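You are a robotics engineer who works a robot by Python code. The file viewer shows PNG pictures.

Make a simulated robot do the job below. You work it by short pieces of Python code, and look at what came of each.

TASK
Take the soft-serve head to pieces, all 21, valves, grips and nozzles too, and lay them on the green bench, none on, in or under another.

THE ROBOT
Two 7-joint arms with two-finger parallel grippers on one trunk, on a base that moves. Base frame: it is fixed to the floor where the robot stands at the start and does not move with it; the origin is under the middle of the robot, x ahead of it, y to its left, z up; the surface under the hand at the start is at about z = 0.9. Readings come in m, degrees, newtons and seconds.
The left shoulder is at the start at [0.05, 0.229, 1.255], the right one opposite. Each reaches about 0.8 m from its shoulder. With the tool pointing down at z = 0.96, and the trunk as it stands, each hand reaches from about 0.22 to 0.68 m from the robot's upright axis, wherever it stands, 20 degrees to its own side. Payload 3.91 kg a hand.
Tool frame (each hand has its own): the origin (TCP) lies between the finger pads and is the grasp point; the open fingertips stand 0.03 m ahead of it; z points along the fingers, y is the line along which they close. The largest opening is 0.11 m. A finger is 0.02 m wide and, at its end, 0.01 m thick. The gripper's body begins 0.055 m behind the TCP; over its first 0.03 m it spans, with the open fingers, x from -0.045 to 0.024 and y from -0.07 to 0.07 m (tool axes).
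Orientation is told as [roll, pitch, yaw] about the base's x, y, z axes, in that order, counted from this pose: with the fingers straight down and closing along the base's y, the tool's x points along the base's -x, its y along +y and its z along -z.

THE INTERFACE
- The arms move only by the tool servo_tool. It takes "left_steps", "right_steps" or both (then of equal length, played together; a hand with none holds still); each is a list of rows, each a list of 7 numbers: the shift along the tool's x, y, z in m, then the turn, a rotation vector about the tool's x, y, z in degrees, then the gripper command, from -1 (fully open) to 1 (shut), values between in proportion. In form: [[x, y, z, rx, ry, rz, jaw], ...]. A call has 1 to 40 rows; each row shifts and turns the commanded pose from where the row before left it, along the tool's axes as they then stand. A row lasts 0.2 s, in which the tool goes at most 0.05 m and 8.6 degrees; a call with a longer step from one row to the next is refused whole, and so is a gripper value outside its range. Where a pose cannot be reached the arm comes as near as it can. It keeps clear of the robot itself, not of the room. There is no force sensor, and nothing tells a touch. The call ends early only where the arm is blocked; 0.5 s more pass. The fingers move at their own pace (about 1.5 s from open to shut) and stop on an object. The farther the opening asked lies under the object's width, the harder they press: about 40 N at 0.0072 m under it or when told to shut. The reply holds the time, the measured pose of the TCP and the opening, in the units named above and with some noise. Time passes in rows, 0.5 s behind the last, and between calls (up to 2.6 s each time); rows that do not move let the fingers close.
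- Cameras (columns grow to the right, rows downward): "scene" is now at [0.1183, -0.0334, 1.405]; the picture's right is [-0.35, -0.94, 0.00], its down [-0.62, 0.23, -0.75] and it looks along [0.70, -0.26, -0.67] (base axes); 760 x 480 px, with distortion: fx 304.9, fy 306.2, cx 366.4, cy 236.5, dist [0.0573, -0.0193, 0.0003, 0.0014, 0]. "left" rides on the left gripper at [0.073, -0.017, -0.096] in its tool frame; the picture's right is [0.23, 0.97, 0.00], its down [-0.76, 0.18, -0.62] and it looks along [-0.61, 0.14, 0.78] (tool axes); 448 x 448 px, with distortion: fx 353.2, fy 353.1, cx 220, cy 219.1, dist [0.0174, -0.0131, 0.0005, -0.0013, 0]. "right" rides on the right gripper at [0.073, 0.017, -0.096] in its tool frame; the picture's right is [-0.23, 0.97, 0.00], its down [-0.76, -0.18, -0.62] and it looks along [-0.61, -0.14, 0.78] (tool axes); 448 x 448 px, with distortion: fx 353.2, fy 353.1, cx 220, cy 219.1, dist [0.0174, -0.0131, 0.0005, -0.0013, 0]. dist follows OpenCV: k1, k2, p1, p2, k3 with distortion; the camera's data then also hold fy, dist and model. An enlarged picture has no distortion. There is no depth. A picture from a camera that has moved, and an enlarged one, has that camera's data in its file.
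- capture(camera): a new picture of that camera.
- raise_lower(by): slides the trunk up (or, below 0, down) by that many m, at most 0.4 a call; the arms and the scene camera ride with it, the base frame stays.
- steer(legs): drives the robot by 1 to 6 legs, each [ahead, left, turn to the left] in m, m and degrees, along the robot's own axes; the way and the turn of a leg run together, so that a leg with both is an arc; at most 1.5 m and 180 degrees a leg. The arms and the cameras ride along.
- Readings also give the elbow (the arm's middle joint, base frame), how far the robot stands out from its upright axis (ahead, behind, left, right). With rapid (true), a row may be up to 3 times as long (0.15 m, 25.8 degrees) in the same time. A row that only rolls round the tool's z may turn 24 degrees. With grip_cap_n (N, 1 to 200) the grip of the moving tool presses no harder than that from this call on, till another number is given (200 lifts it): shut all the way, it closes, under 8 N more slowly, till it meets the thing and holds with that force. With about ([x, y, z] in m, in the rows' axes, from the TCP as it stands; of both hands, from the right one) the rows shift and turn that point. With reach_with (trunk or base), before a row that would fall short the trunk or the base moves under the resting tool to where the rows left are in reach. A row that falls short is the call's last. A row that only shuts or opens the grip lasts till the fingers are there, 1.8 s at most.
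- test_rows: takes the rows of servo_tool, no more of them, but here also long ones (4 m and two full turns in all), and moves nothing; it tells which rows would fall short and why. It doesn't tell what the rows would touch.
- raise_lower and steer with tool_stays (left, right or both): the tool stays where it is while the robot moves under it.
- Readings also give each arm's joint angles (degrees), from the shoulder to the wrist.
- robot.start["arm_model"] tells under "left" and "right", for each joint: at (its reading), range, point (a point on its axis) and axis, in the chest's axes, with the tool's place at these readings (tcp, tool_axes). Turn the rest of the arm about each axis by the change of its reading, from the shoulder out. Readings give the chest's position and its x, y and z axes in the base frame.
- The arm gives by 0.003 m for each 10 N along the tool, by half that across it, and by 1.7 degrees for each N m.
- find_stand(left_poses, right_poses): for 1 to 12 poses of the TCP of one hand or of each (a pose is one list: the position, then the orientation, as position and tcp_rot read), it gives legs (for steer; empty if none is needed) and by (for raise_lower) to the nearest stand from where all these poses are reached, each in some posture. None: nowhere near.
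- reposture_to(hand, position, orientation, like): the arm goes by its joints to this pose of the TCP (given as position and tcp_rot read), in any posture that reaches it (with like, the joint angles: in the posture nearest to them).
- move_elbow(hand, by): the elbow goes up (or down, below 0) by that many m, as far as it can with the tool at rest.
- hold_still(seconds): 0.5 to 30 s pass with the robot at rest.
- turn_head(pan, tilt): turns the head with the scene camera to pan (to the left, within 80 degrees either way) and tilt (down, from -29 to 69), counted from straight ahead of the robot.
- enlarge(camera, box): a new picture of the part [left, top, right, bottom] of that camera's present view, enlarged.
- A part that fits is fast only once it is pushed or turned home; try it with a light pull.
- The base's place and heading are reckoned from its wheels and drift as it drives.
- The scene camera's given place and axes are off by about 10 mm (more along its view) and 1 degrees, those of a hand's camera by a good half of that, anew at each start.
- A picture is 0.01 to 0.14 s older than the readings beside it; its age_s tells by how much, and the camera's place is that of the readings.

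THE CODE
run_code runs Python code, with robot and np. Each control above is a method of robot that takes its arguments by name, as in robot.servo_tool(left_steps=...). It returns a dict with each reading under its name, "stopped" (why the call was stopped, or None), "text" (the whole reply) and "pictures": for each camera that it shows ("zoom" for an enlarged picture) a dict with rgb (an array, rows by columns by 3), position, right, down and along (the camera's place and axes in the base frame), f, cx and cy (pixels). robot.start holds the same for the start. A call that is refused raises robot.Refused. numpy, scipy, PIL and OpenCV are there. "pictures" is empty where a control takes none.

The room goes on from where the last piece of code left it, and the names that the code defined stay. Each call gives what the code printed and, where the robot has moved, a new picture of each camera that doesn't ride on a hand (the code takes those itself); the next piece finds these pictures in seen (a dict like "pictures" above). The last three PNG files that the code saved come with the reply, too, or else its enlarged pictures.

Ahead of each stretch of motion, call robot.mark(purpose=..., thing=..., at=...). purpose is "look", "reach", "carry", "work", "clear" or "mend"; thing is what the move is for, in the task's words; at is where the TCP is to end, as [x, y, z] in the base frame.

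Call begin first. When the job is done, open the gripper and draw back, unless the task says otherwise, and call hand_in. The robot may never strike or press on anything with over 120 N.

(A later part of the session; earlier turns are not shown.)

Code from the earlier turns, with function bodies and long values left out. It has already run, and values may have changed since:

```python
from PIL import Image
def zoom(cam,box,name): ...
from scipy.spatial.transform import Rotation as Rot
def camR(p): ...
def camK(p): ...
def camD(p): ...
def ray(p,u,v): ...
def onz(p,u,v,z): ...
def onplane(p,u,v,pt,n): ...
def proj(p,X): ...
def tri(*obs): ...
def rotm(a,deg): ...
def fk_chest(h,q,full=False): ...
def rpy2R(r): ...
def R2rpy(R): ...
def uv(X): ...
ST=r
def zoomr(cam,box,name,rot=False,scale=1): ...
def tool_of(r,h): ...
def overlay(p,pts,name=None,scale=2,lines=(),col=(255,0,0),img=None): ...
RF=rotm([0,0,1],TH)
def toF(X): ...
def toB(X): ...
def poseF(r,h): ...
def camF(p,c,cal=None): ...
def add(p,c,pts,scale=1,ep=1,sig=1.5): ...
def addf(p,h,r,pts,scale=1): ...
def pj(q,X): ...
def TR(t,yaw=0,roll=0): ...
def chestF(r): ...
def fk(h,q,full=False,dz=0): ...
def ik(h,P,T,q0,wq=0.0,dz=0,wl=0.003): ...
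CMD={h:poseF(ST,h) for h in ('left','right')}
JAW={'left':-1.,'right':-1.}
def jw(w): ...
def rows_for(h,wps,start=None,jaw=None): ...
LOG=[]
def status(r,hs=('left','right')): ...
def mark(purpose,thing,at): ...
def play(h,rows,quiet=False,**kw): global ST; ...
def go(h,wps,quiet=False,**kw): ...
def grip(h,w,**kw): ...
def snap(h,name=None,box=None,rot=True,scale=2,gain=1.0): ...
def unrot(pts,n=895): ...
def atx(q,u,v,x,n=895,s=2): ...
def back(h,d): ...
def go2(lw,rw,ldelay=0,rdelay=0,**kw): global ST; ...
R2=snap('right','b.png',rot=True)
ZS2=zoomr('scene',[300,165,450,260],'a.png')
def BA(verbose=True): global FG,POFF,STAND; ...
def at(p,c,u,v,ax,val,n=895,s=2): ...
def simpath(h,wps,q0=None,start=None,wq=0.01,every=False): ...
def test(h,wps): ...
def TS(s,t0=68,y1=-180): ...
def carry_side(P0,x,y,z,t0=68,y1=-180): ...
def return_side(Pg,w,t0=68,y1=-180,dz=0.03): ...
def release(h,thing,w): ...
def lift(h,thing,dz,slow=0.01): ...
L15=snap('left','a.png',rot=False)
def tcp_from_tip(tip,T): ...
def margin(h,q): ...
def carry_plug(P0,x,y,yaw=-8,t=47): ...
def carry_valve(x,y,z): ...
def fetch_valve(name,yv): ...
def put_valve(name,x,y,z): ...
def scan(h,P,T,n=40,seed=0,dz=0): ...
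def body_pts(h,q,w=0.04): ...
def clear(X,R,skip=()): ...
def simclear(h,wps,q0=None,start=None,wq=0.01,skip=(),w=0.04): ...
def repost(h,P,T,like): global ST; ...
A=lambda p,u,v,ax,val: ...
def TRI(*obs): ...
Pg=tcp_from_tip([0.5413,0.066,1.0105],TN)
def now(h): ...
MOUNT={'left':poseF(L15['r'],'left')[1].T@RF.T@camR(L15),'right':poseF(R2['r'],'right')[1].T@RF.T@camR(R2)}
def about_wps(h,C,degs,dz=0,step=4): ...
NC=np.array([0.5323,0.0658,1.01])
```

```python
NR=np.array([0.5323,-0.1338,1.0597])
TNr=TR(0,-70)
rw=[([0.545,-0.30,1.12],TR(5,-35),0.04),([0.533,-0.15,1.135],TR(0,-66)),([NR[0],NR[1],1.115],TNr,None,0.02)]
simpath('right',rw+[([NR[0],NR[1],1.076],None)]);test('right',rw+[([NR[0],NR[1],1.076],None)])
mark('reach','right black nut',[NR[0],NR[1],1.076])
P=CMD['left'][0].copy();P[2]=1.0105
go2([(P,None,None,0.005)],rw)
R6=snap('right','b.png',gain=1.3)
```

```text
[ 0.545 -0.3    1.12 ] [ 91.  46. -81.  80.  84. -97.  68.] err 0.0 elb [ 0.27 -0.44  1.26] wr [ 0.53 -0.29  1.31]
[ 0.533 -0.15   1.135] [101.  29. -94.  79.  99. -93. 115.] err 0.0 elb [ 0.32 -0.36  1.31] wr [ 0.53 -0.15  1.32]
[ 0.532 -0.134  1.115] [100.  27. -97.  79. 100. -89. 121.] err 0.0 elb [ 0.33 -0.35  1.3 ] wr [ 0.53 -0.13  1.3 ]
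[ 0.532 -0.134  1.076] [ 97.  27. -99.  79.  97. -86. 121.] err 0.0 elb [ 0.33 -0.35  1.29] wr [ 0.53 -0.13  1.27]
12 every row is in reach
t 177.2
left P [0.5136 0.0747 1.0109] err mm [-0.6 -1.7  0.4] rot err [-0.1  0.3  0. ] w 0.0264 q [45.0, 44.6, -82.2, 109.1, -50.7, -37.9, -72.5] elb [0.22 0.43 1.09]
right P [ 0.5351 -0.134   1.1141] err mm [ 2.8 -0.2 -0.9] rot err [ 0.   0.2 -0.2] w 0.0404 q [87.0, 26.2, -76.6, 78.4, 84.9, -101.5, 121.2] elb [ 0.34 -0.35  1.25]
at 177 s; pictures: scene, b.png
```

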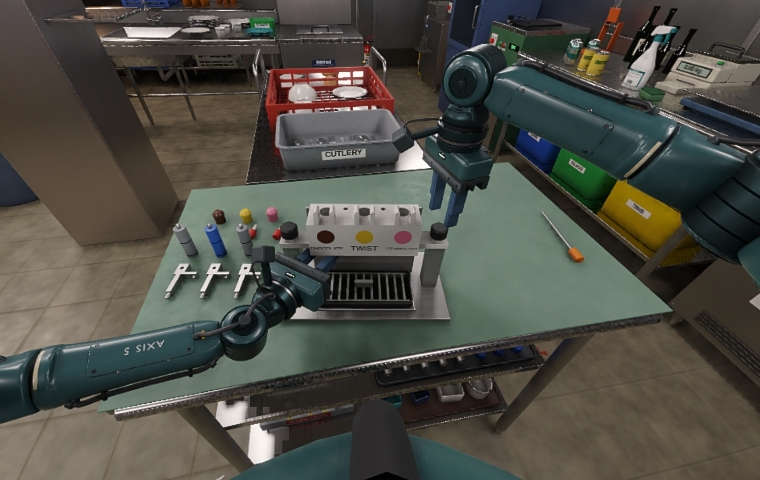

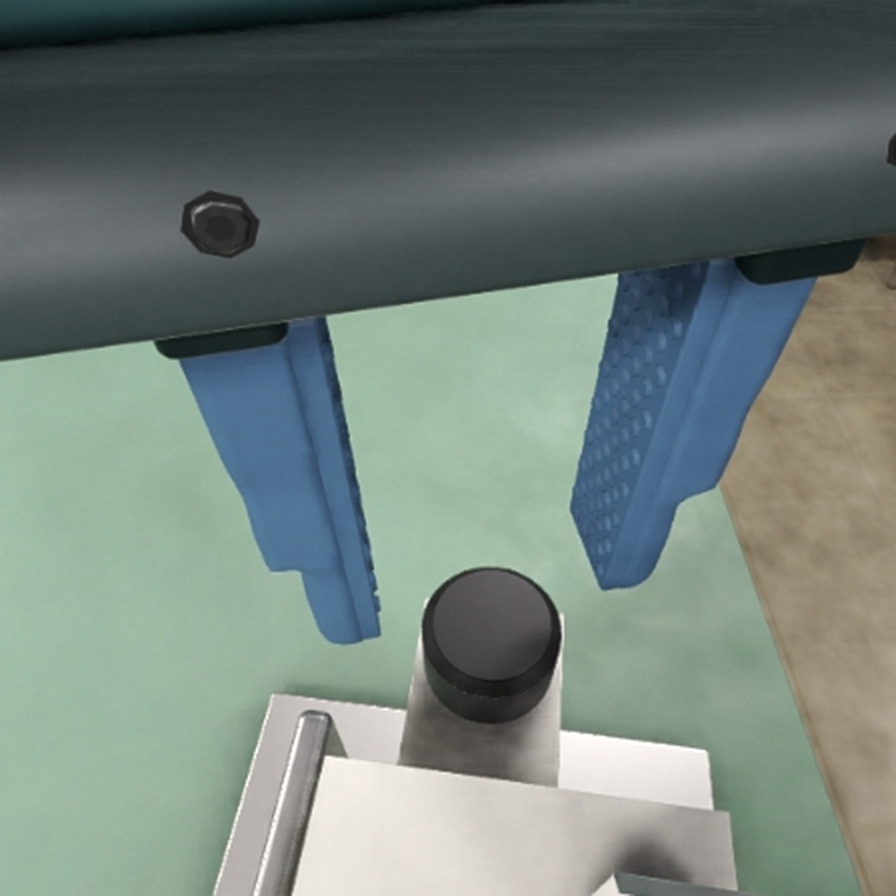

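```python
print(at(R6,'right',492,625,2,1.0597),at(R6,'right',423,630,2,1.057),at(R6,'right',561,628,2,1.057))
go('right',[([NR[0]-0.0005,NR[1],1.088],None,0.038,0.015),([NR[0]-0.0005,NR[1],1.076],None,None,0.006)])
r=grip('right',0)
assert 0.024<r['right_width']<0.033
mark('work','right black nut',[NR[0],NR[1],1.12])
go('right',[(CMD['right'][0]+[0,0,0.006],None,None,0.003)])
now('right')
R7=snap('right','b.png',gain=1.3)
zoomr('scene',[390,180,500,260],'a.png');
```

```text
[ 0.5323 -0.1328  1.0597] [ 0.5474 -0.1309  1.057 ] [ 0.5169 -0.1354  1.057 ]
t 178.4 right P [ 0.5337 -0.1338  1.0748] err mm [ 1.9  0.  -1.2] rot err [ 0.1  0.1 -0.2] w 0.0382 q [83.1, 26.8, -77.6, 79.6, 82.3, -98.1, 121.4] elb [ 0.33 -0.36  1.23]
t 178.9 right P [ 0.5313 -0.1333  1.0748] err mm [-0.5  0.5 -1.2] rot err [ 0.   0.2 -0.1] w 0.0291 q [83.1, 26.8, -77.6, 79.8, 82.3, -98.1, 121.6] elb [ 0.33 -0.36  1.23]
t 179.7 right P [ 0.5314 -0.1332  1.0748] err mm [-0.4  0.6 -7.2] rot err [ 0.1  0.3 -0.1] w 0.0295 q [83.1, 27.0, -77.5, 80.1, 82.4, -98.2, 121.7] elb [ 0.33 -0.35  1.22]
right now [ 0.5313 -0.1329  1.0763] err [-0.5  0.9 -5.7] [-0.   0.2 -0.3]
at 180 s; pictures: scene, b.png, a.png
```

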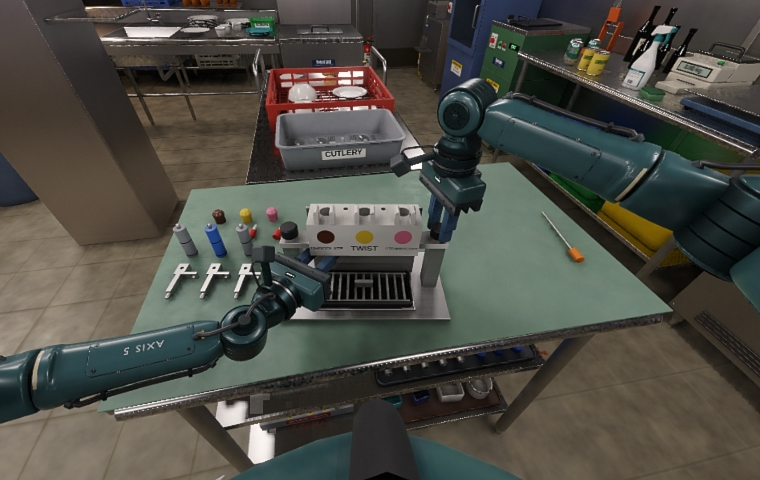

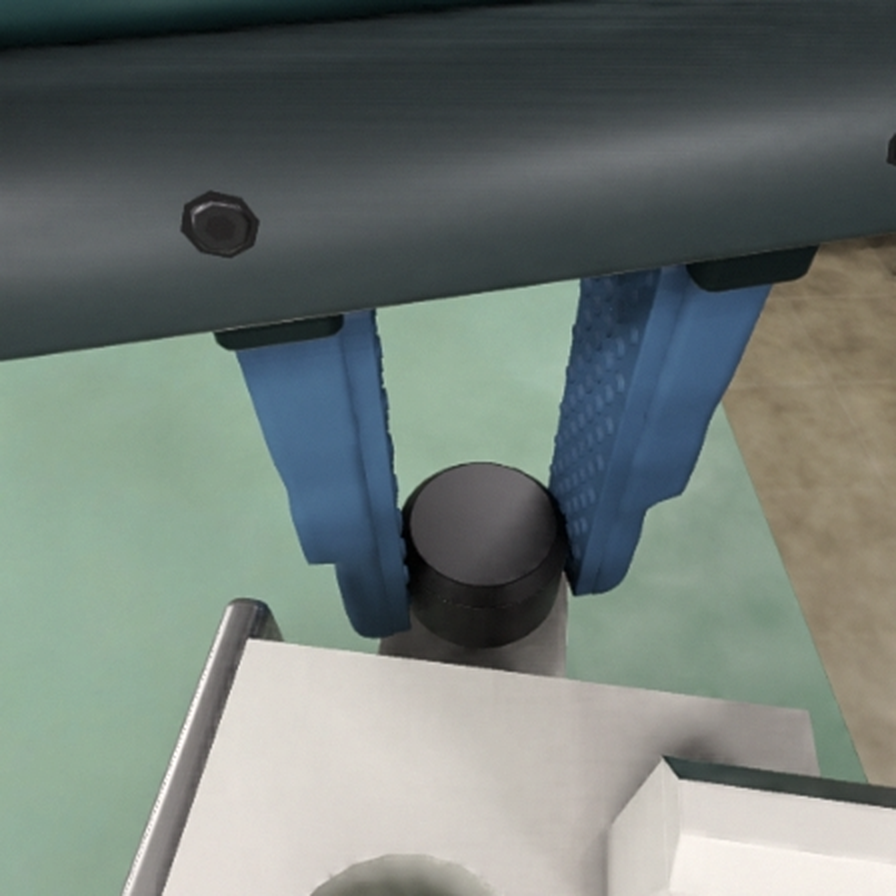

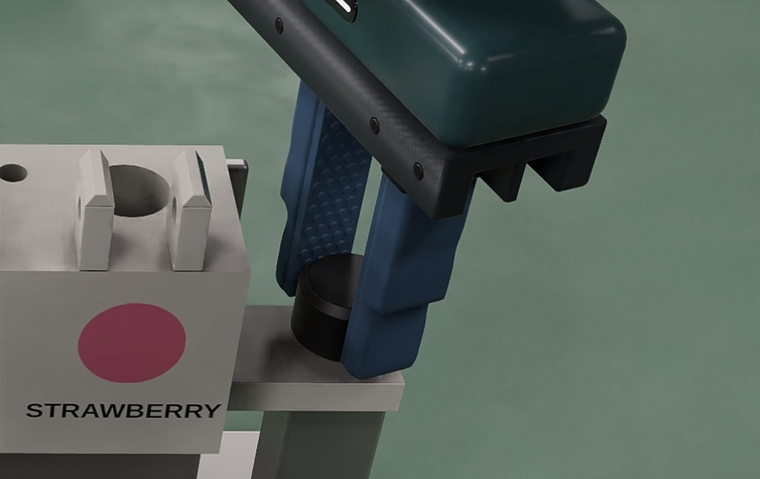

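```python
def roll(h,deg,step=15,dz=0,**kw):
    n=int(np.ceil(abs(deg)/step));return play(h,[[0,0,-dz/n,0,0,-deg/n,JAW[h]]]*n,**kw)
go('right',[(CMD['right'][0]+[-0.0003,0.0005,-0.003],None,None,0.004)],quiet=True)
for i in range(3):
    r=roll('right',45,step=11.3)
    P,T=now('right')
    if P[2]>1.0775: break
R8=snap('right','b.png',gain=1.3)
```

```text
t 181.3 right P [ 0.5311 -0.1334  1.075 ] err mm [-0.4 -0.1 -4. ] rot err [ 0.   0.3 -0.1] w 0.0295 q [84.3, 27.1, -79.2, 80.2, 83.6, -97.3, 76.8] elb [ 0.33 -0.35  1.23]
right now [ 0.5327 -0.1325  1.0748] err [ 1.2  0.8 -4.2] [-0.1  0.1 -0.1]
t 182.5 right P [ 0.5311 -0.1337  1.0751] err mm [-0.4 -0.4 -3.9] rot err [-0.2  0.3 -0.2] w 0.0295 q [84.4, 27.0, -79.8, 79.9, 83.8, -97.0, 31.8] elb [ 0.33 -0.35  1.23]
right now [ 0.5314 -0.1341  1.0754] err [-0.1 -0.8 -3.6] [-0.2  0.2 -0.2]
t 183.8 right P [ 0.5319 -0.1351  1.0767] err mm [ 0.4 -1.8 -2.3] rot err [-0.2  0.3  0.2] w 0.0294 q [85.5, 27.3, -81.1, 79.9, 84.9, -96.3, -13.6] elb [ 0.33 -0.36  1.24]
right now [ 0.5323 -0.1336  1.0759] err [ 0.8 -0.3 -3.1] [-0.   0.2  0.2]
at 184 s; pictures: scene, b.png
```

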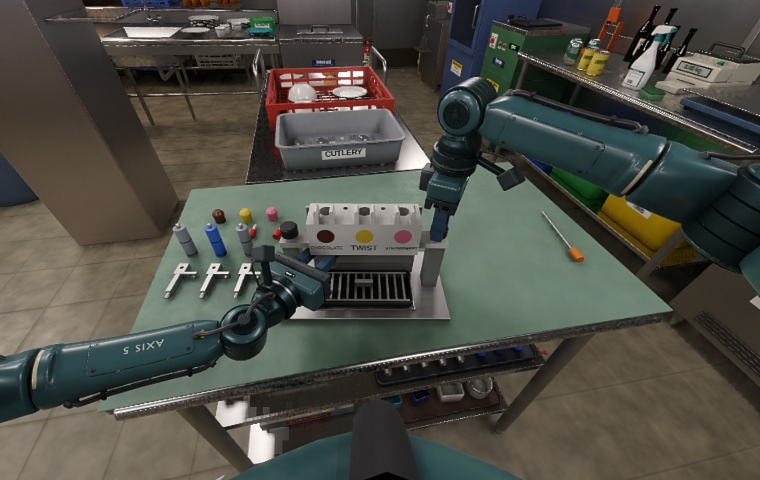

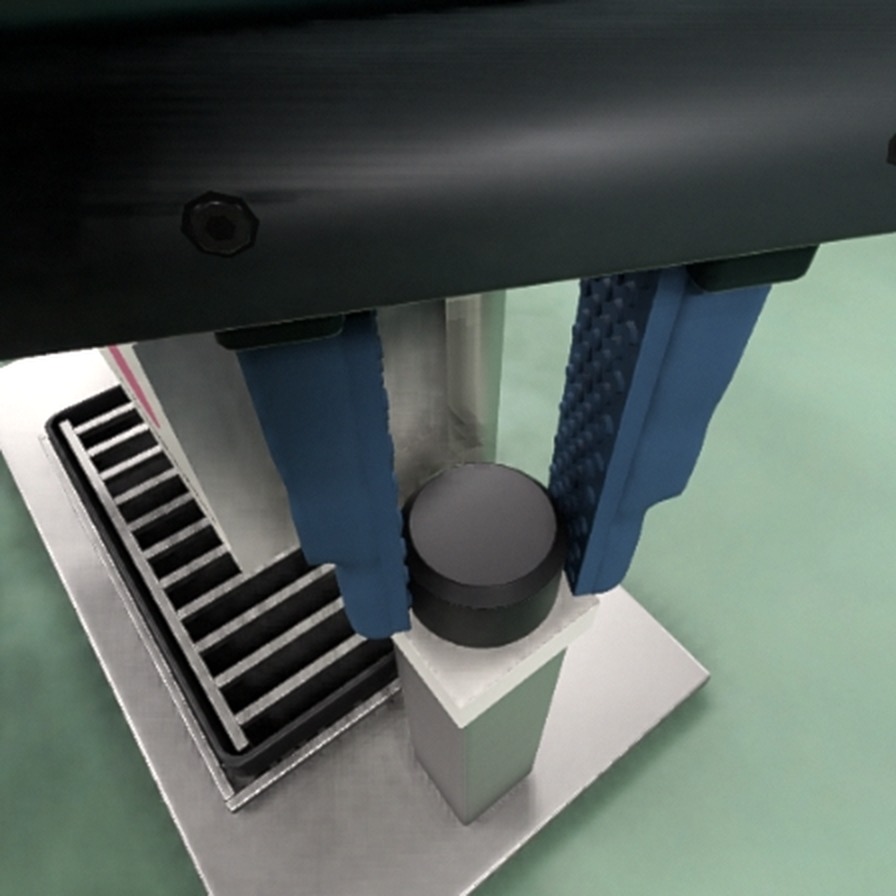

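```python
for i in range(2):
    r=roll('right',75,step=15,dz=0.0006)
    P,T=now('right')
R9=snap('right','b.png',gain=1.3)
zoomr('scene',[390,180,500,260],'a.png');
```

```text
t 185.2 right P [ 0.5323 -0.135   1.077 ] err mm [ 0.8 -1.7 -2.6] rot err [-0.   0.3  0.3] w 0.0294 q [87.1, 27.5, -83.2, 80.0, 86.5, -95.0, -88.5] elb [ 0.33 -0.36  1.24]
right now [ 0.5322 -0.1341  1.0767] err [ 0.7 -0.8 -2.9] [0.  0.1 0.3]
t 186.5 right P [ 0.5332 -0.1331  1.0771] err mm [ 1.7  0.2 -3.1] rot err [-0.1  0.   0. ] w 0.0294 q [86.7, 27.5, -83.1, 80.1, 86.0, -94.9, -163.1] elb [ 0.33 -0.35  1.24]
right now [ 0.5326 -0.1335  1.0758] err [ 1.1 -0.2 -4.4] [-0.2  0.   0.1]
at 187 s; pictures: scene, b.png, a.png
```

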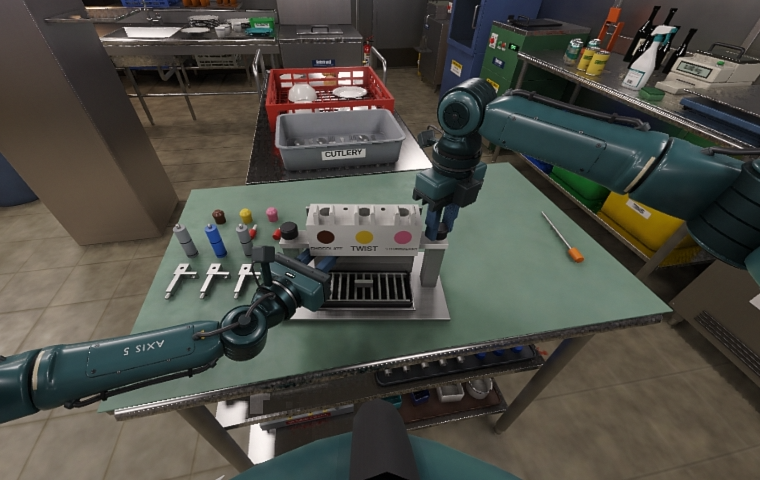

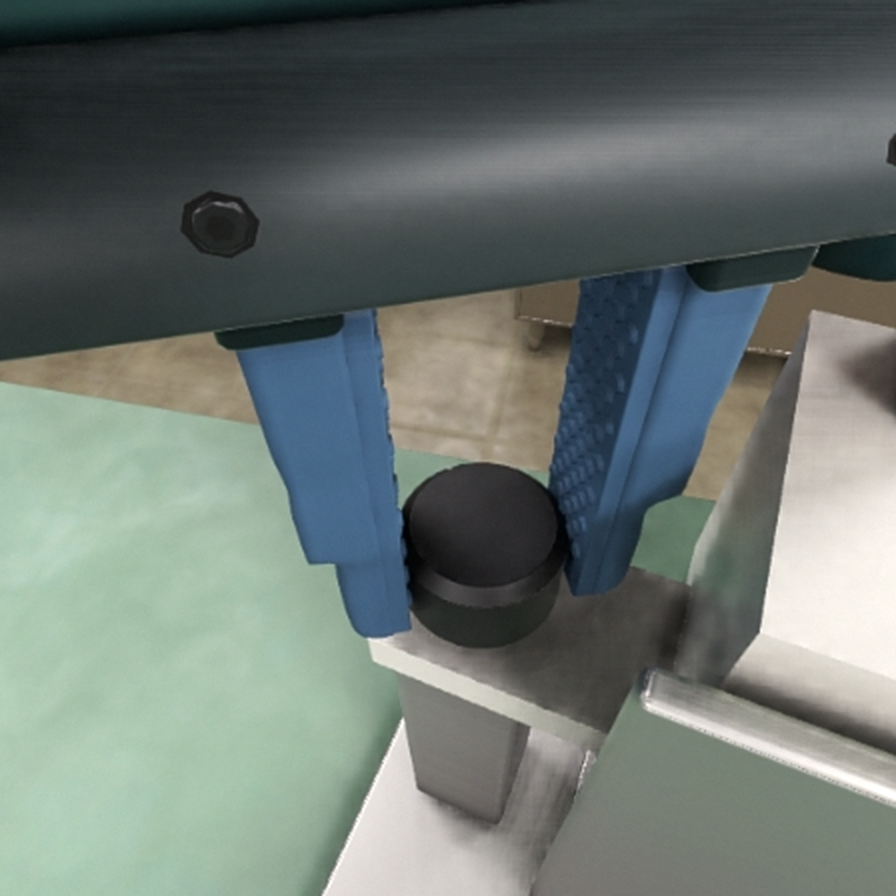

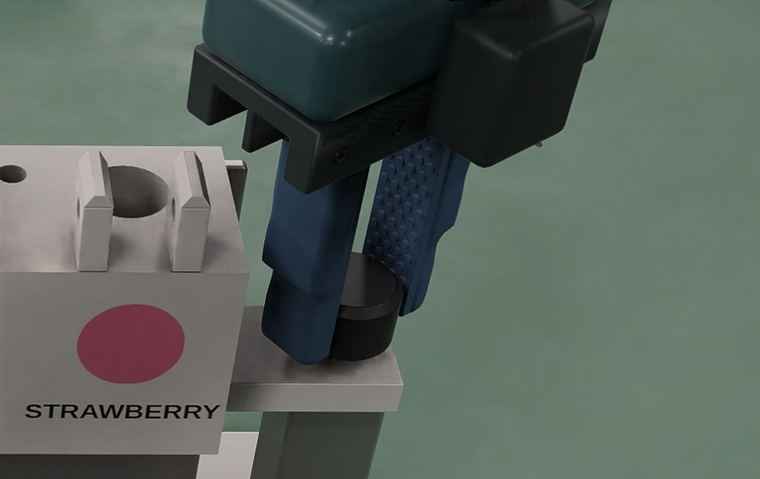

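```python
Zn=robot.enlarge(camera='scene',box=[300,165,450,260])['pictures']['zoom']
a=ZS2['rgb'][270:440,620:760];b=Zn['rgb'][270:440,620:760]
im=np.concatenate([a,b],1);im=np.clip(im*1.8,0,255).astype(np.uint8);Image.fromarray(im).resize((280*4,170*4),Image.BICUBIC).save('a.png')
for Z in (ZS2,Zn):
    g=Z['rgb'][355:430,700:712].astype(float).mean((1,2));d=np.diff(g)
    def cen(lo,hi): w=np.clip(d[lo:hi],0,None)**2;return 355.5+lo+(w*np.arange(hi-lo)).sum()/w.sum()
    print(np.round(g).astype(int));print(Z['f'],Z['position'])
```

```text
[ 15  15  15  15  15  15  16  16  16  16  16  16  16  16  16  16  16  16  17  17  17  17  16  17  17  13  33  54  49  52  55  61  65  70  80  88  97
 101 108 116 122 124 128 143 141 124 127 127 127 127 127 127 127 127 127 127 127 127 128 127 127 128 128 127 127 128 137  63  39  50  48  48  48  49
  49]
1547.7 [ 0.1373 -0.1142  1.4068]
[ 12  12  12  12  12  12  12  13  12  13  13  14  14  14  14  15  15  15  15  15  15  15  16  10  40  50  47  49  52  56  61  65  69  74  83  88  96
 100 102 108 113 115 118 135 141 122 124 124 125 125 124 124 124 124 124 125 125 125 126 125 125 125 125 125 126 126 137  66  42  53  51  52  52  52
  52]
1547.7 [ 0.1376 -0.1147  1.4067]
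at 187 s; pictures: a.png
```

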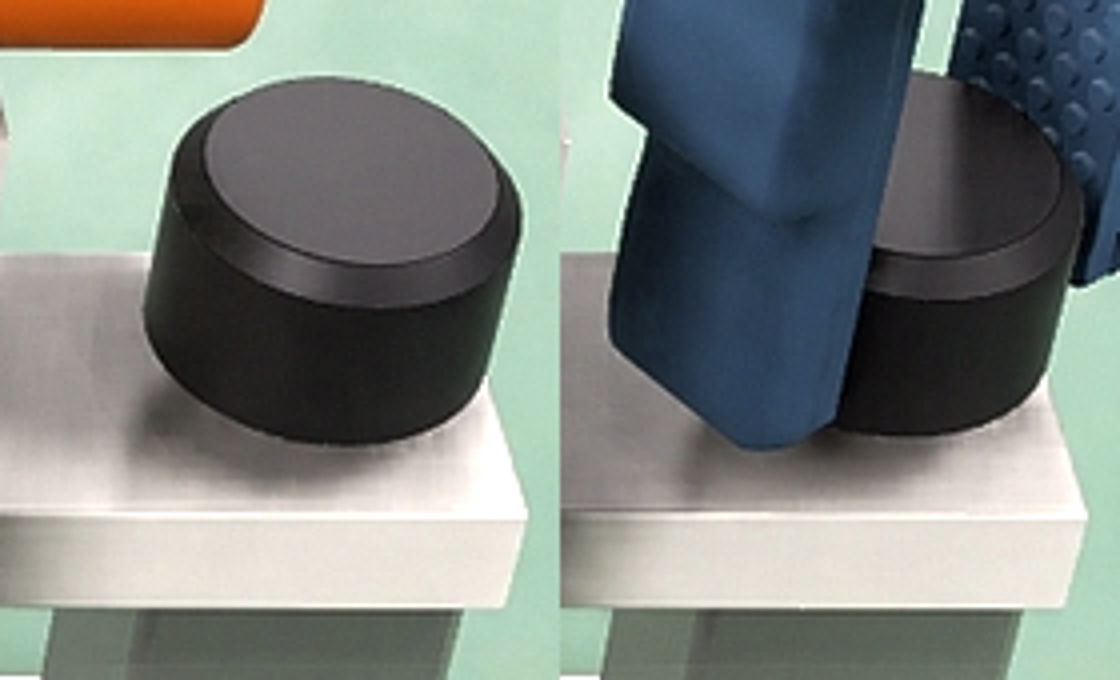

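```python
def nutgap(side='R'):
    Z=robot.enlarge(camera='scene',box=[300,165,450,260] if side=='R' else [270,165,420,260])['pictures']['zoom']
    return Z
def edge(Z,c0,c1,r0,r1,sign=1):
    g=Z['rgb'][r0:r1,c0:c1].astype(float).mean((1,2));d=np.diff(g)*sign;i=int(np.argmax(d));lo,hi=max(i-2,0),i+3;w=np.clip(d[lo:hi],0,None);return r0+.5+lo+(w*np.arange(len(w))).sum()/w.sum()
def gapR(Z): return round(edge(Z,700,712,412,428,-1)-edge(Z,700,712,360,384),2)
print('start',gapR(ZS2),'pulled',gapR(Zn))
P=CMD['right'][0].copy();P[2]=1.0765
go('right',[(P,None,0.038,0.005)]);grip('right',0.038,quiet=True)
Zn2=nutgap();print('let go',gapR(Zn2))
Image.fromarray(np.clip(np.concatenate([Z['rgb'][270:440,620:760] for Z in (ZS2,Zn,Zn2)],1)*1.8,0,255).astype(np.uint8)).resize((420*3,170*3),Image.BICUBIC).save('a.png')
```

```text
start 40.74 pulled 43.03
t 187.4 right P [ 0.5332 -0.1335  1.0773] err mm [ 1.7 -0.2  0.8] rot err [-0.1 -0.1  0. ] w 0.0384 q [86.6, 27.5, -83.0, 80.1, 86.0, -94.9, -163.2] elb [ 0.33 -0.35  1.24]
let go 42.94
at 188 s; pictures: scene, a.png
```

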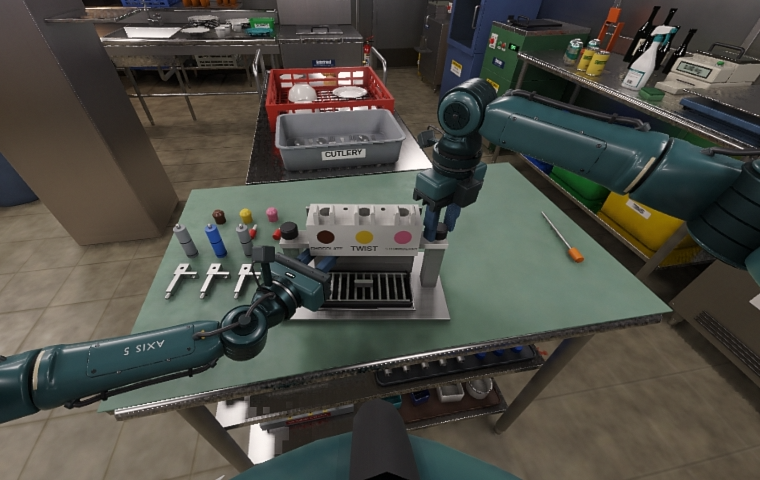

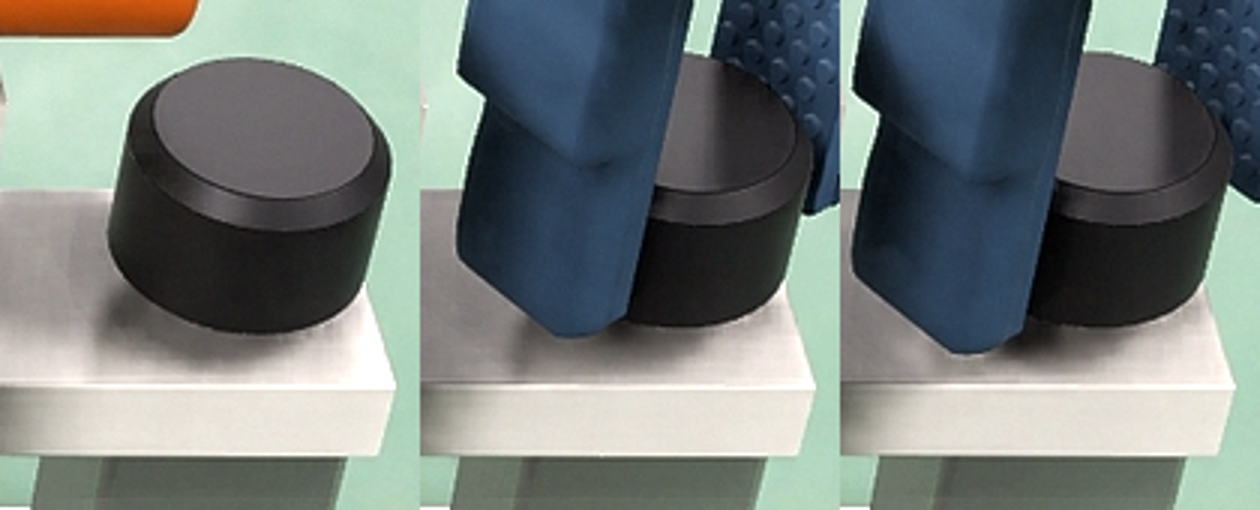

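```python
def stroke(h,deg=326,dz=0.0012,w=0.036):
    n=int(np.ceil(deg/23.5));j=jw(w)
    play(h,[[0,0,0,0,0,deg/n,j]]*n,quiet=True)
    grip(h,0,quiet=True)
    n=int(np.ceil(deg/20))
    return play(h,[[0,0,-dz/n,0,0,-deg/n,1.0]]*n)
r=stroke('right')
Zn3=nutgap();print('gap',gapR(Zn3))
Image.fromarray(np.clip(np.concatenate([Z['rgb'][270:440,620:760] for Z in (ZS2,Zn,Zn3)],1)*1.8,0,255).astype(np.uint8)).resize((420*3,170*3),Image.BICUBIC).save('a.png')
```

```text
t 195.4 right P [ 0.5325 -0.1336  1.0773] err mm [ 1.  -0.3 -0.4] rot err [ 0.1  0.1 -0. ] w 0.0297 q [88.1, 27.8, -84.4, 80.3, 87.6, -94.3, -163.2] elb [ 0.33 -0.36  1.24]
gap 45.35
at 195 s; pictures: scene, a.png
```

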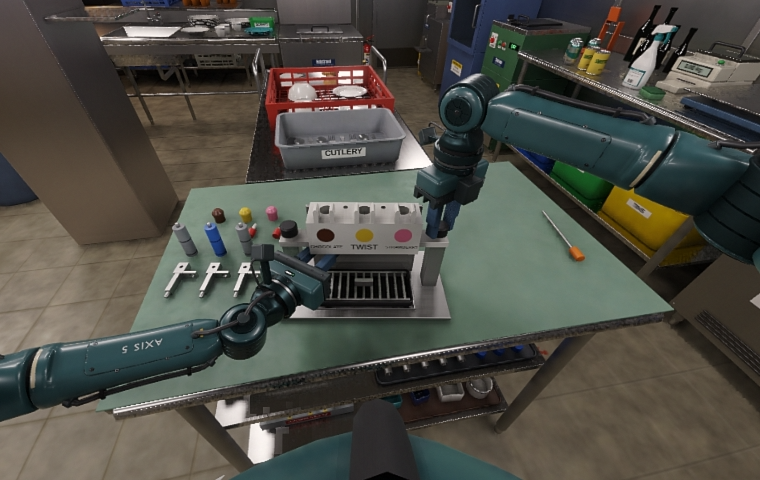

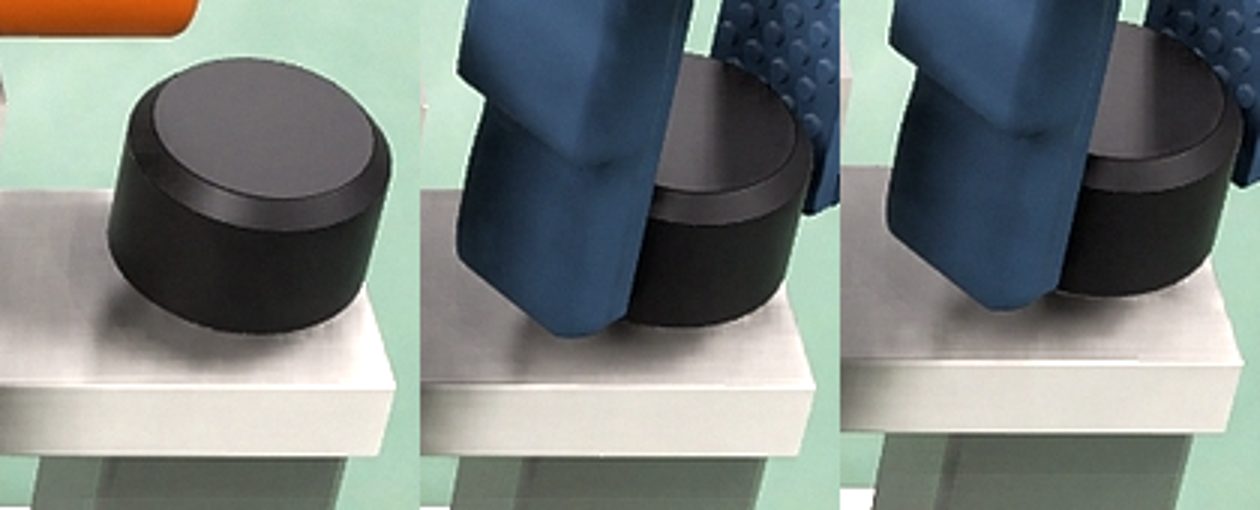

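```python
def pull_test(h,d=0.005,sgn=1):
    P0=poseF(ST,h)[0];Pc=CMD[h][0].copy();Pc[2]=P0[2]+sgn*d
    r=go(h,[(Pc,None,None,0.005),(Pc,None,None,0.005)],quiet=True);mv=(poseF(r,h)[0][2]-P0[2])*sgn
    print('moved mm',round(mv*1000,1));return mv>0.55*d,P0
free,P0=pull_test('right')
print(free,gapR(nutgap()))
```

```text
moved mm 0.0
False 45.39
at 196 s; pictures: scene, 283_zoom.png
```

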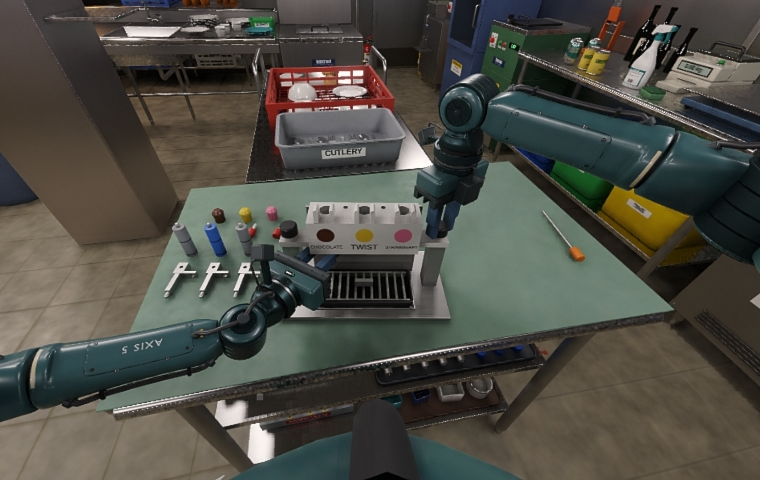

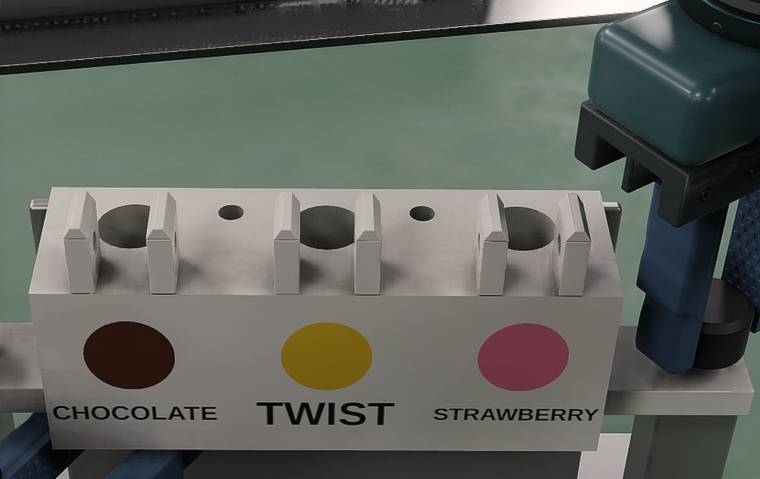

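```python
def stroke(h,z0,deg=326,lift=0.005,w=0.036):
    n=int(np.ceil(deg/23.5));j=jw(w);dz=z0-CMD[h][0][2]
    play(h,[[0,0,-dz,0,0,0,j]]+[[0,0,0,0,0,deg/n,j]]*n,quiet=True)
    r=grip(h,0,quiet=True);zg=poseF(r,h)[0][2]
    n=int(np.ceil(deg/22))
    r=play(h,[[0,0,-lift/n,0,0,-deg/n,1.0]]*n)
    rise=poseF(r,h)[0][2]-zg;print('rise mm',round(rise*1000,1));return rise
def gapR(Z):
    e=edge(Z,700,712,400,428,-1);return round(e-edge(Z,700,712,int(e)-75,int(e)-38),2)
z0=1.0775;g0=45.39;NST=2
for i in range(3):
    rise=stroke('right',z0);NST+=1;z0+=0.0011
    Z=nutgap();g=gapR(Z);print(NST,'gap',g,g-g0)
    if rise>0.003 or g-g0>4.5 or g-g0<1.2: break
    g0=g
Image.fromarray(Z['rgb']).save('a.png')
```

```text
t 203.3 right P [ 0.5319 -0.1347  1.0793] err mm [ 0.4 -1.4 -3.2] rot err [ 0.1  0.1 -0.2] w 0.0299 q [87.8, 27.6, -84.0, 80.2, 87.4, -94.6, -162.9] elb [ 0.33 -0.36  1.24]
rise mm 1.9
3 gap 47.96 2.5700000000000003
t 210.8 right P [ 0.532  -0.1332  1.0794] err mm [ 0.5  0.1 -4.2] rot err [ 0.1  0.1 -0.3] w 0.0295 q [87.6, 27.6, -83.7, 80.3, 87.0, -94.6, -162.8] elb [ 0.33 -0.36  1.25]
rise mm 2.1
4 gap 50.21 2.25
t 218.1 right P [ 0.532  -0.1352  1.084 ] err mm [ 0.5 -1.9 -0.7] rot err [-0.1  0.1 -0.3] w 0.0299 q [88.0, 27.5, -83.0, 79.8, 87.2, -95.7, -163.0] elb [ 0.33 -0.36  1.24]
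rise mm 5.8
5 gap 61.3 11.089999999999996
at 218 s; pictures: scene, a.png
```

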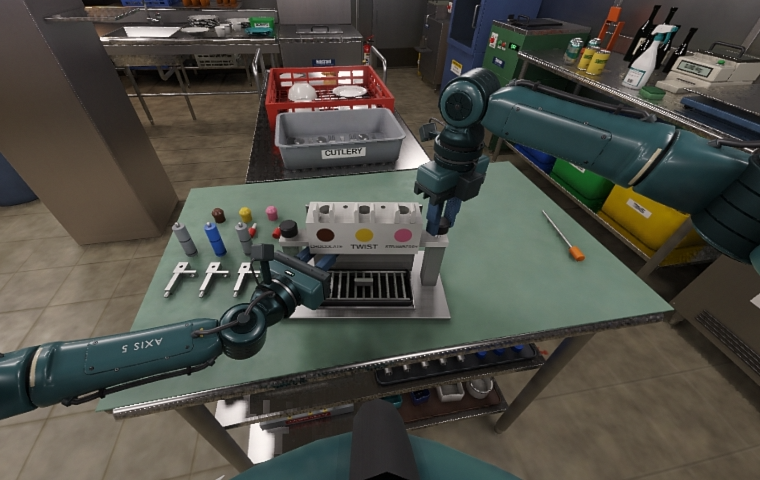

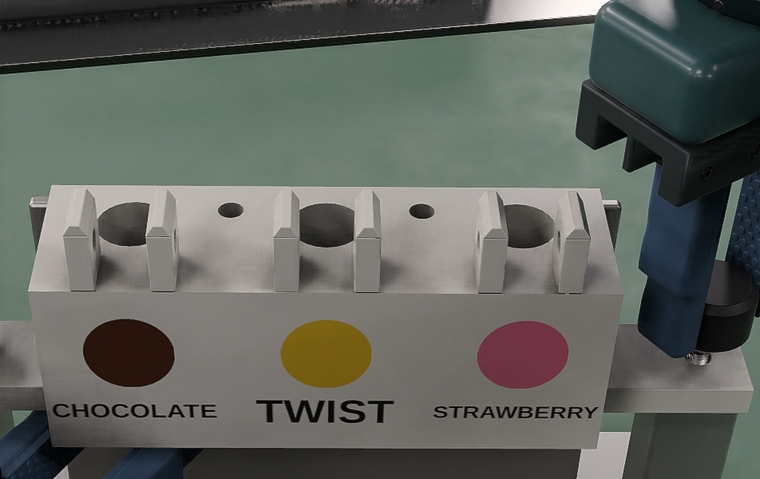

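```python
print(ST['chest position'],ST['robot x, y, heading'],R2rpy(CMD['right'][1]))
P=CMD['right'][0]
mark('carry','right black nut',[0.605,-0.415,0.9375])
go('right',[(P+[0,0,0.035],None,None,0.012)],quiet=True)
ZN=zoomr('scene',[390,170,500,250],'a.png')
wp=[([0.55,-0.24,1.12],TR(0,185)),([0.595,-0.39,1.03],TR(0,135)),([0.605,-0.415,0.952],TR(0,115),None,0.025),([0.605,-0.415,0.9378],None,None,0.005)]
r=test('right',wp)
if 'every row' in r['text']:
    go('right',wp);snap('right','b.png',box=[140,70,300,230],gain=1.3)
```

```text
[0.0265, -0.0596, 1.2533] [0.0252, -0.0567, -26.6] [   0.    0. -145.]
18 every row is in reach
t 223.2 right P [ 0.6038 -0.4154  0.9373] err mm [-1.2 -0.4 -0.5] rot err [-0.  -0.1 -0.2] w 0.0299 q [74.6, 32.5, -81.1, 30.3, 82.9, -79.0, -117.7] elb [ 0.31 -0.38  1.19]
at 223 s; pictures: scene, a.png, b.png
```

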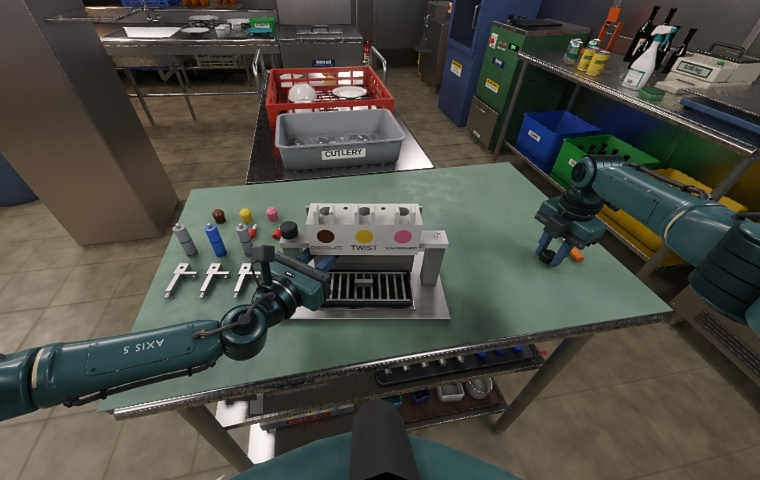

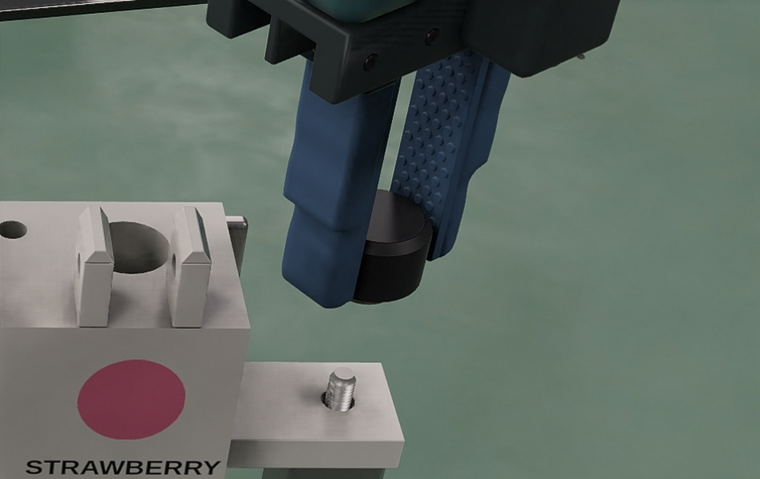

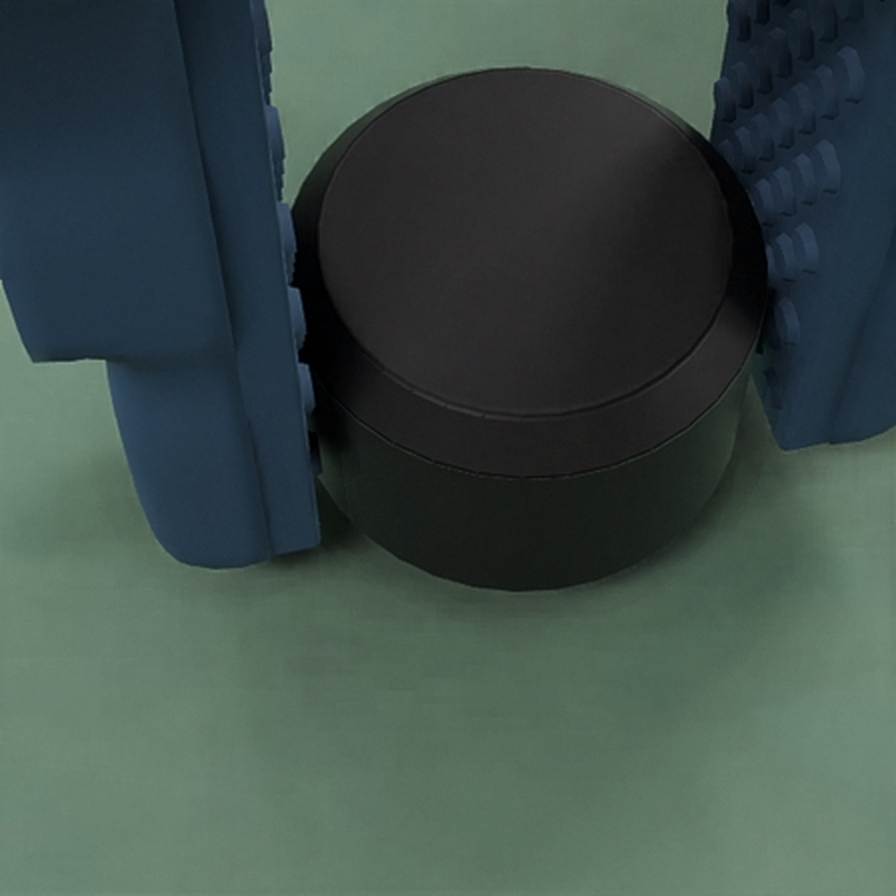

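```python
release('right','right black nut',0.044)
snap('right','b.png',box=[140,70,300,230],gain=1.3,scale=1)
go('right',[(CMD['right'][0]+[-0.005,0,0.045],None,None,0.023)],quiet=True)
mark('work','left nozzle',CMD['left'][0]+[0,0,-0.025])
P=CMD['left'][0].copy();P[2]=0.999
go('left',[(P,None,None,0.004),(P,None,None,0.004)])
now('left')
snap('left','a.png',rot=False,gain=1.5);
```

```text
t 225.5 left P [0.5136 0.0747 1.0103] err mm [-0.6 -1.7 11.3] rot err [-0.7 -1.3  0.2] w 0.0264 q [44.8, 44.2, -82.3, 108.2, -53.7, -38.2, -70.4] elb [0.22 0.43 1.09]
left now [0.515  0.0746 1.0092] err [ 0.8 -1.9 10.2] [-0.6 -1.2 -0. ]
at 226 s; pictures: scene, b.png, a.png
```

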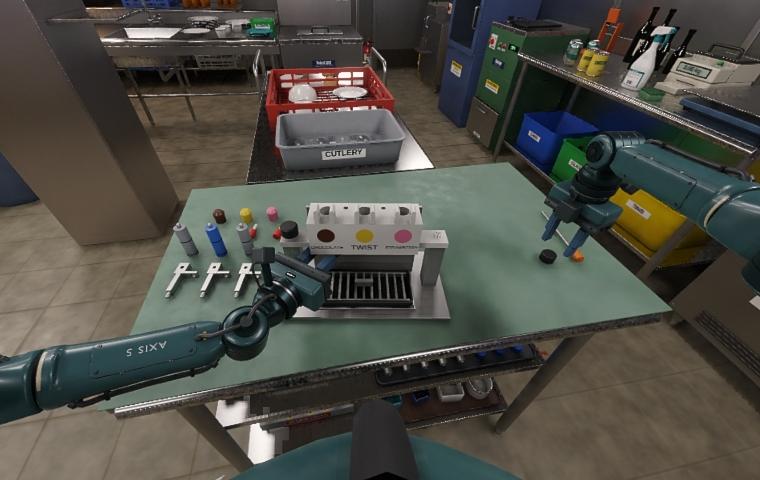

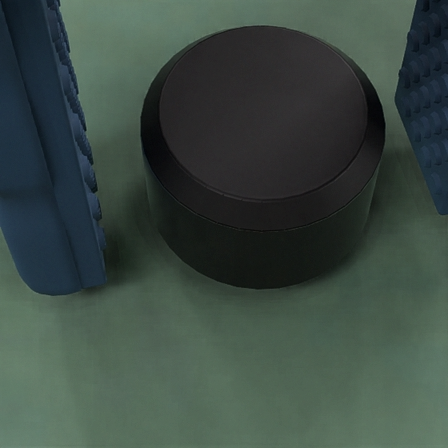

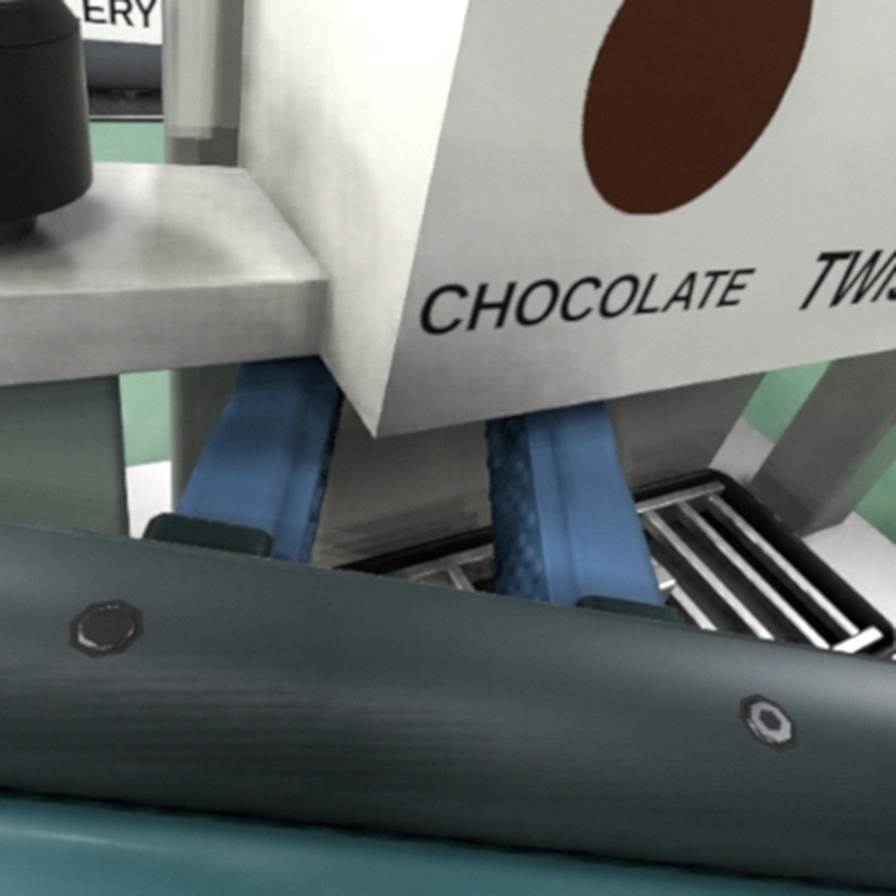

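```python
def noz_pose(C,yaw,z=1.0105):
    T=TR(88,yaw,180);tip=np.array([C[0],C[1],z])+0.009*np.array([np.cos(np.radians(yaw)),np.sin(np.radians(yaw)),0]);return tcp_from_tip(tip,T),T
def noz_arc(C,y0,y1,w,z0=1.0105,z1=1.0105,step=7.5):
    n=int(np.ceil(abs(y1-y0)/step));return [(*noz_pose(C,y0+(y1-y0)*i/n,z0+(z1-z0)*i/n),w,0.05,8.5) for i in range(1,n+1)]
NC=np.array([0.532,0.0648])
go('left',[(*noz_pose(NC,-30,1.0098),None,0.006)],quiet=True)
grip('left',0.037,quiet=True)
wp=noz_arc(NC,-30,22,0.037)
r=test('left',wp)
go('left',wp)
snap('left','a.png',rot=False,gain=1.5)
r=grip('left',0)
go('left',noz_arc(NC,22,-32,0,z1=1.0045))
now('left');
```

```text
7 every row is in reach
t 228.6 left P [0.5122 0.0565 1.0106] err mm [-0.4 -0.4 -0.9] rot err [ 0.2 -0.1  0.2] w 0.0374 q [38.3, 11.7, -76.2, 94.3, -48.6, -97.5, -92.8] elb [0.25 0.27 1.02]
t 229.1 left P [0.5122 0.0565 1.0126] err mm [-0.4 -0.4  1.1] rot err [ 0.2 -0.1  0.1] w 0.0265 q [38.3, 11.9, -76.2, 94.5, -48.6, -97.4, -92.8] elb [0.25 0.27 1.02]
t 231.1 left P [0.5138 0.0783 1.01  ] err mm [-0.4  2.3  4.5] rot err [-0.2 -0.6  0.1] w 0.0265 q [45.3, 45.4, -82.5, 108.7, -53.6, -35.8, -69.9] elb [0.22 0.44 1.09]
left now [0.5125 0.0772 1.0091] err [-1.7  1.3  3.5] [-0.  -0.5  0.2]
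at 231 s; pictures: scene, a.png
```

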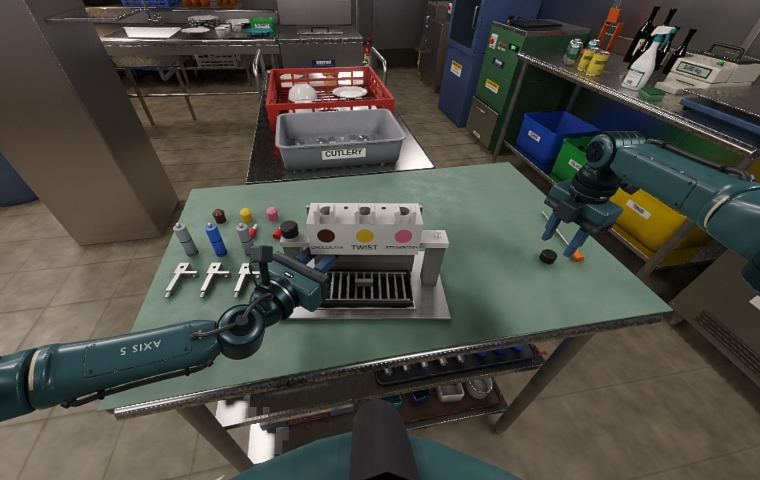

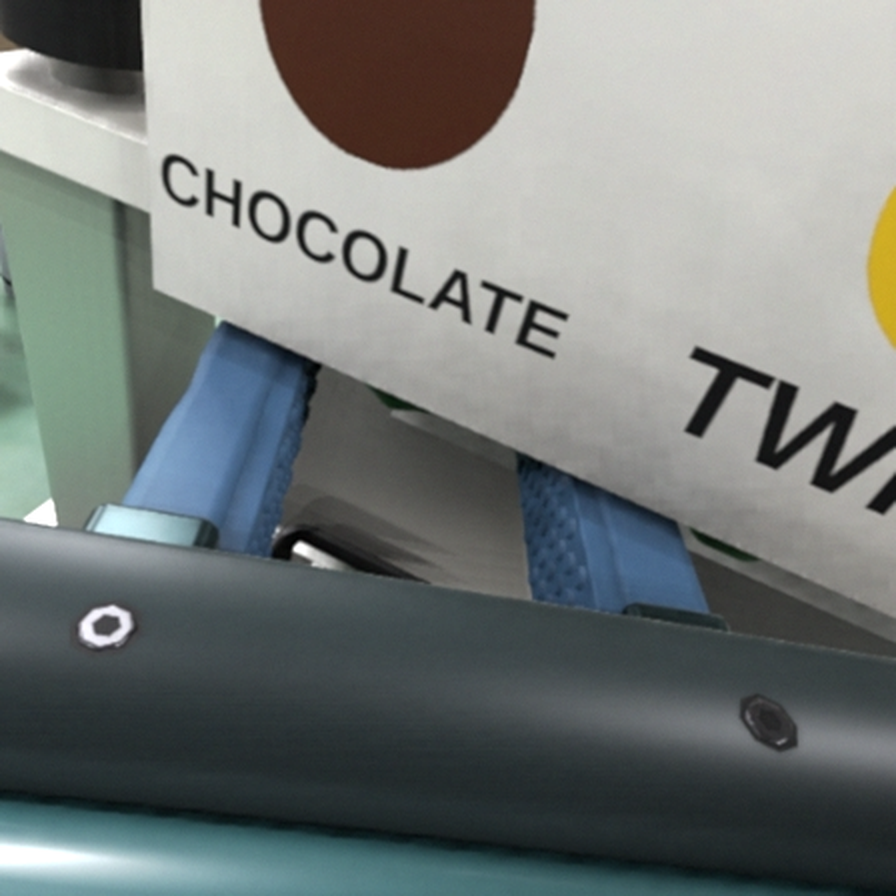

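```python
def noz_stroke(C,ya,yb,z=1.0098):
    go('left',[(*noz_pose(C,yb,z),0.037,0.008)],quiet=True)
    grip('left',0.037,quiet=True)
    go('left',noz_arc(C,yb,ya,0.037,z,z),quiet=True)
    r=grip('left',0,quiet=True);zg=poseF(r,'left')[0][2]
    r=go('left',noz_arc(C,ya,yb,0,z,z-0.006));return poseF(r,'left')[0][2]-zg
print(noz_stroke(NC,22,-32))
now('left');snap('left','a.png',rot=False,gain=1.5);
```

```text
t 236.8 left P [0.5141 0.0773 1.0098] err mm [-0.2  1.3  5. ] rot err [-0.2 -0.5 -0.1] w 0.0263 q [45.6, 45.5, -82.8, 108.6, -54.1, -35.6, -69.1] elb [0.22 0.44 1.1 ]
-0.0006999999999999229
left now [0.5127 0.0767 1.0098] err [-1.5  0.8  4.9] [-0.2 -0.6 -0.1]
at 237 s; pictures: scene, a.png
```

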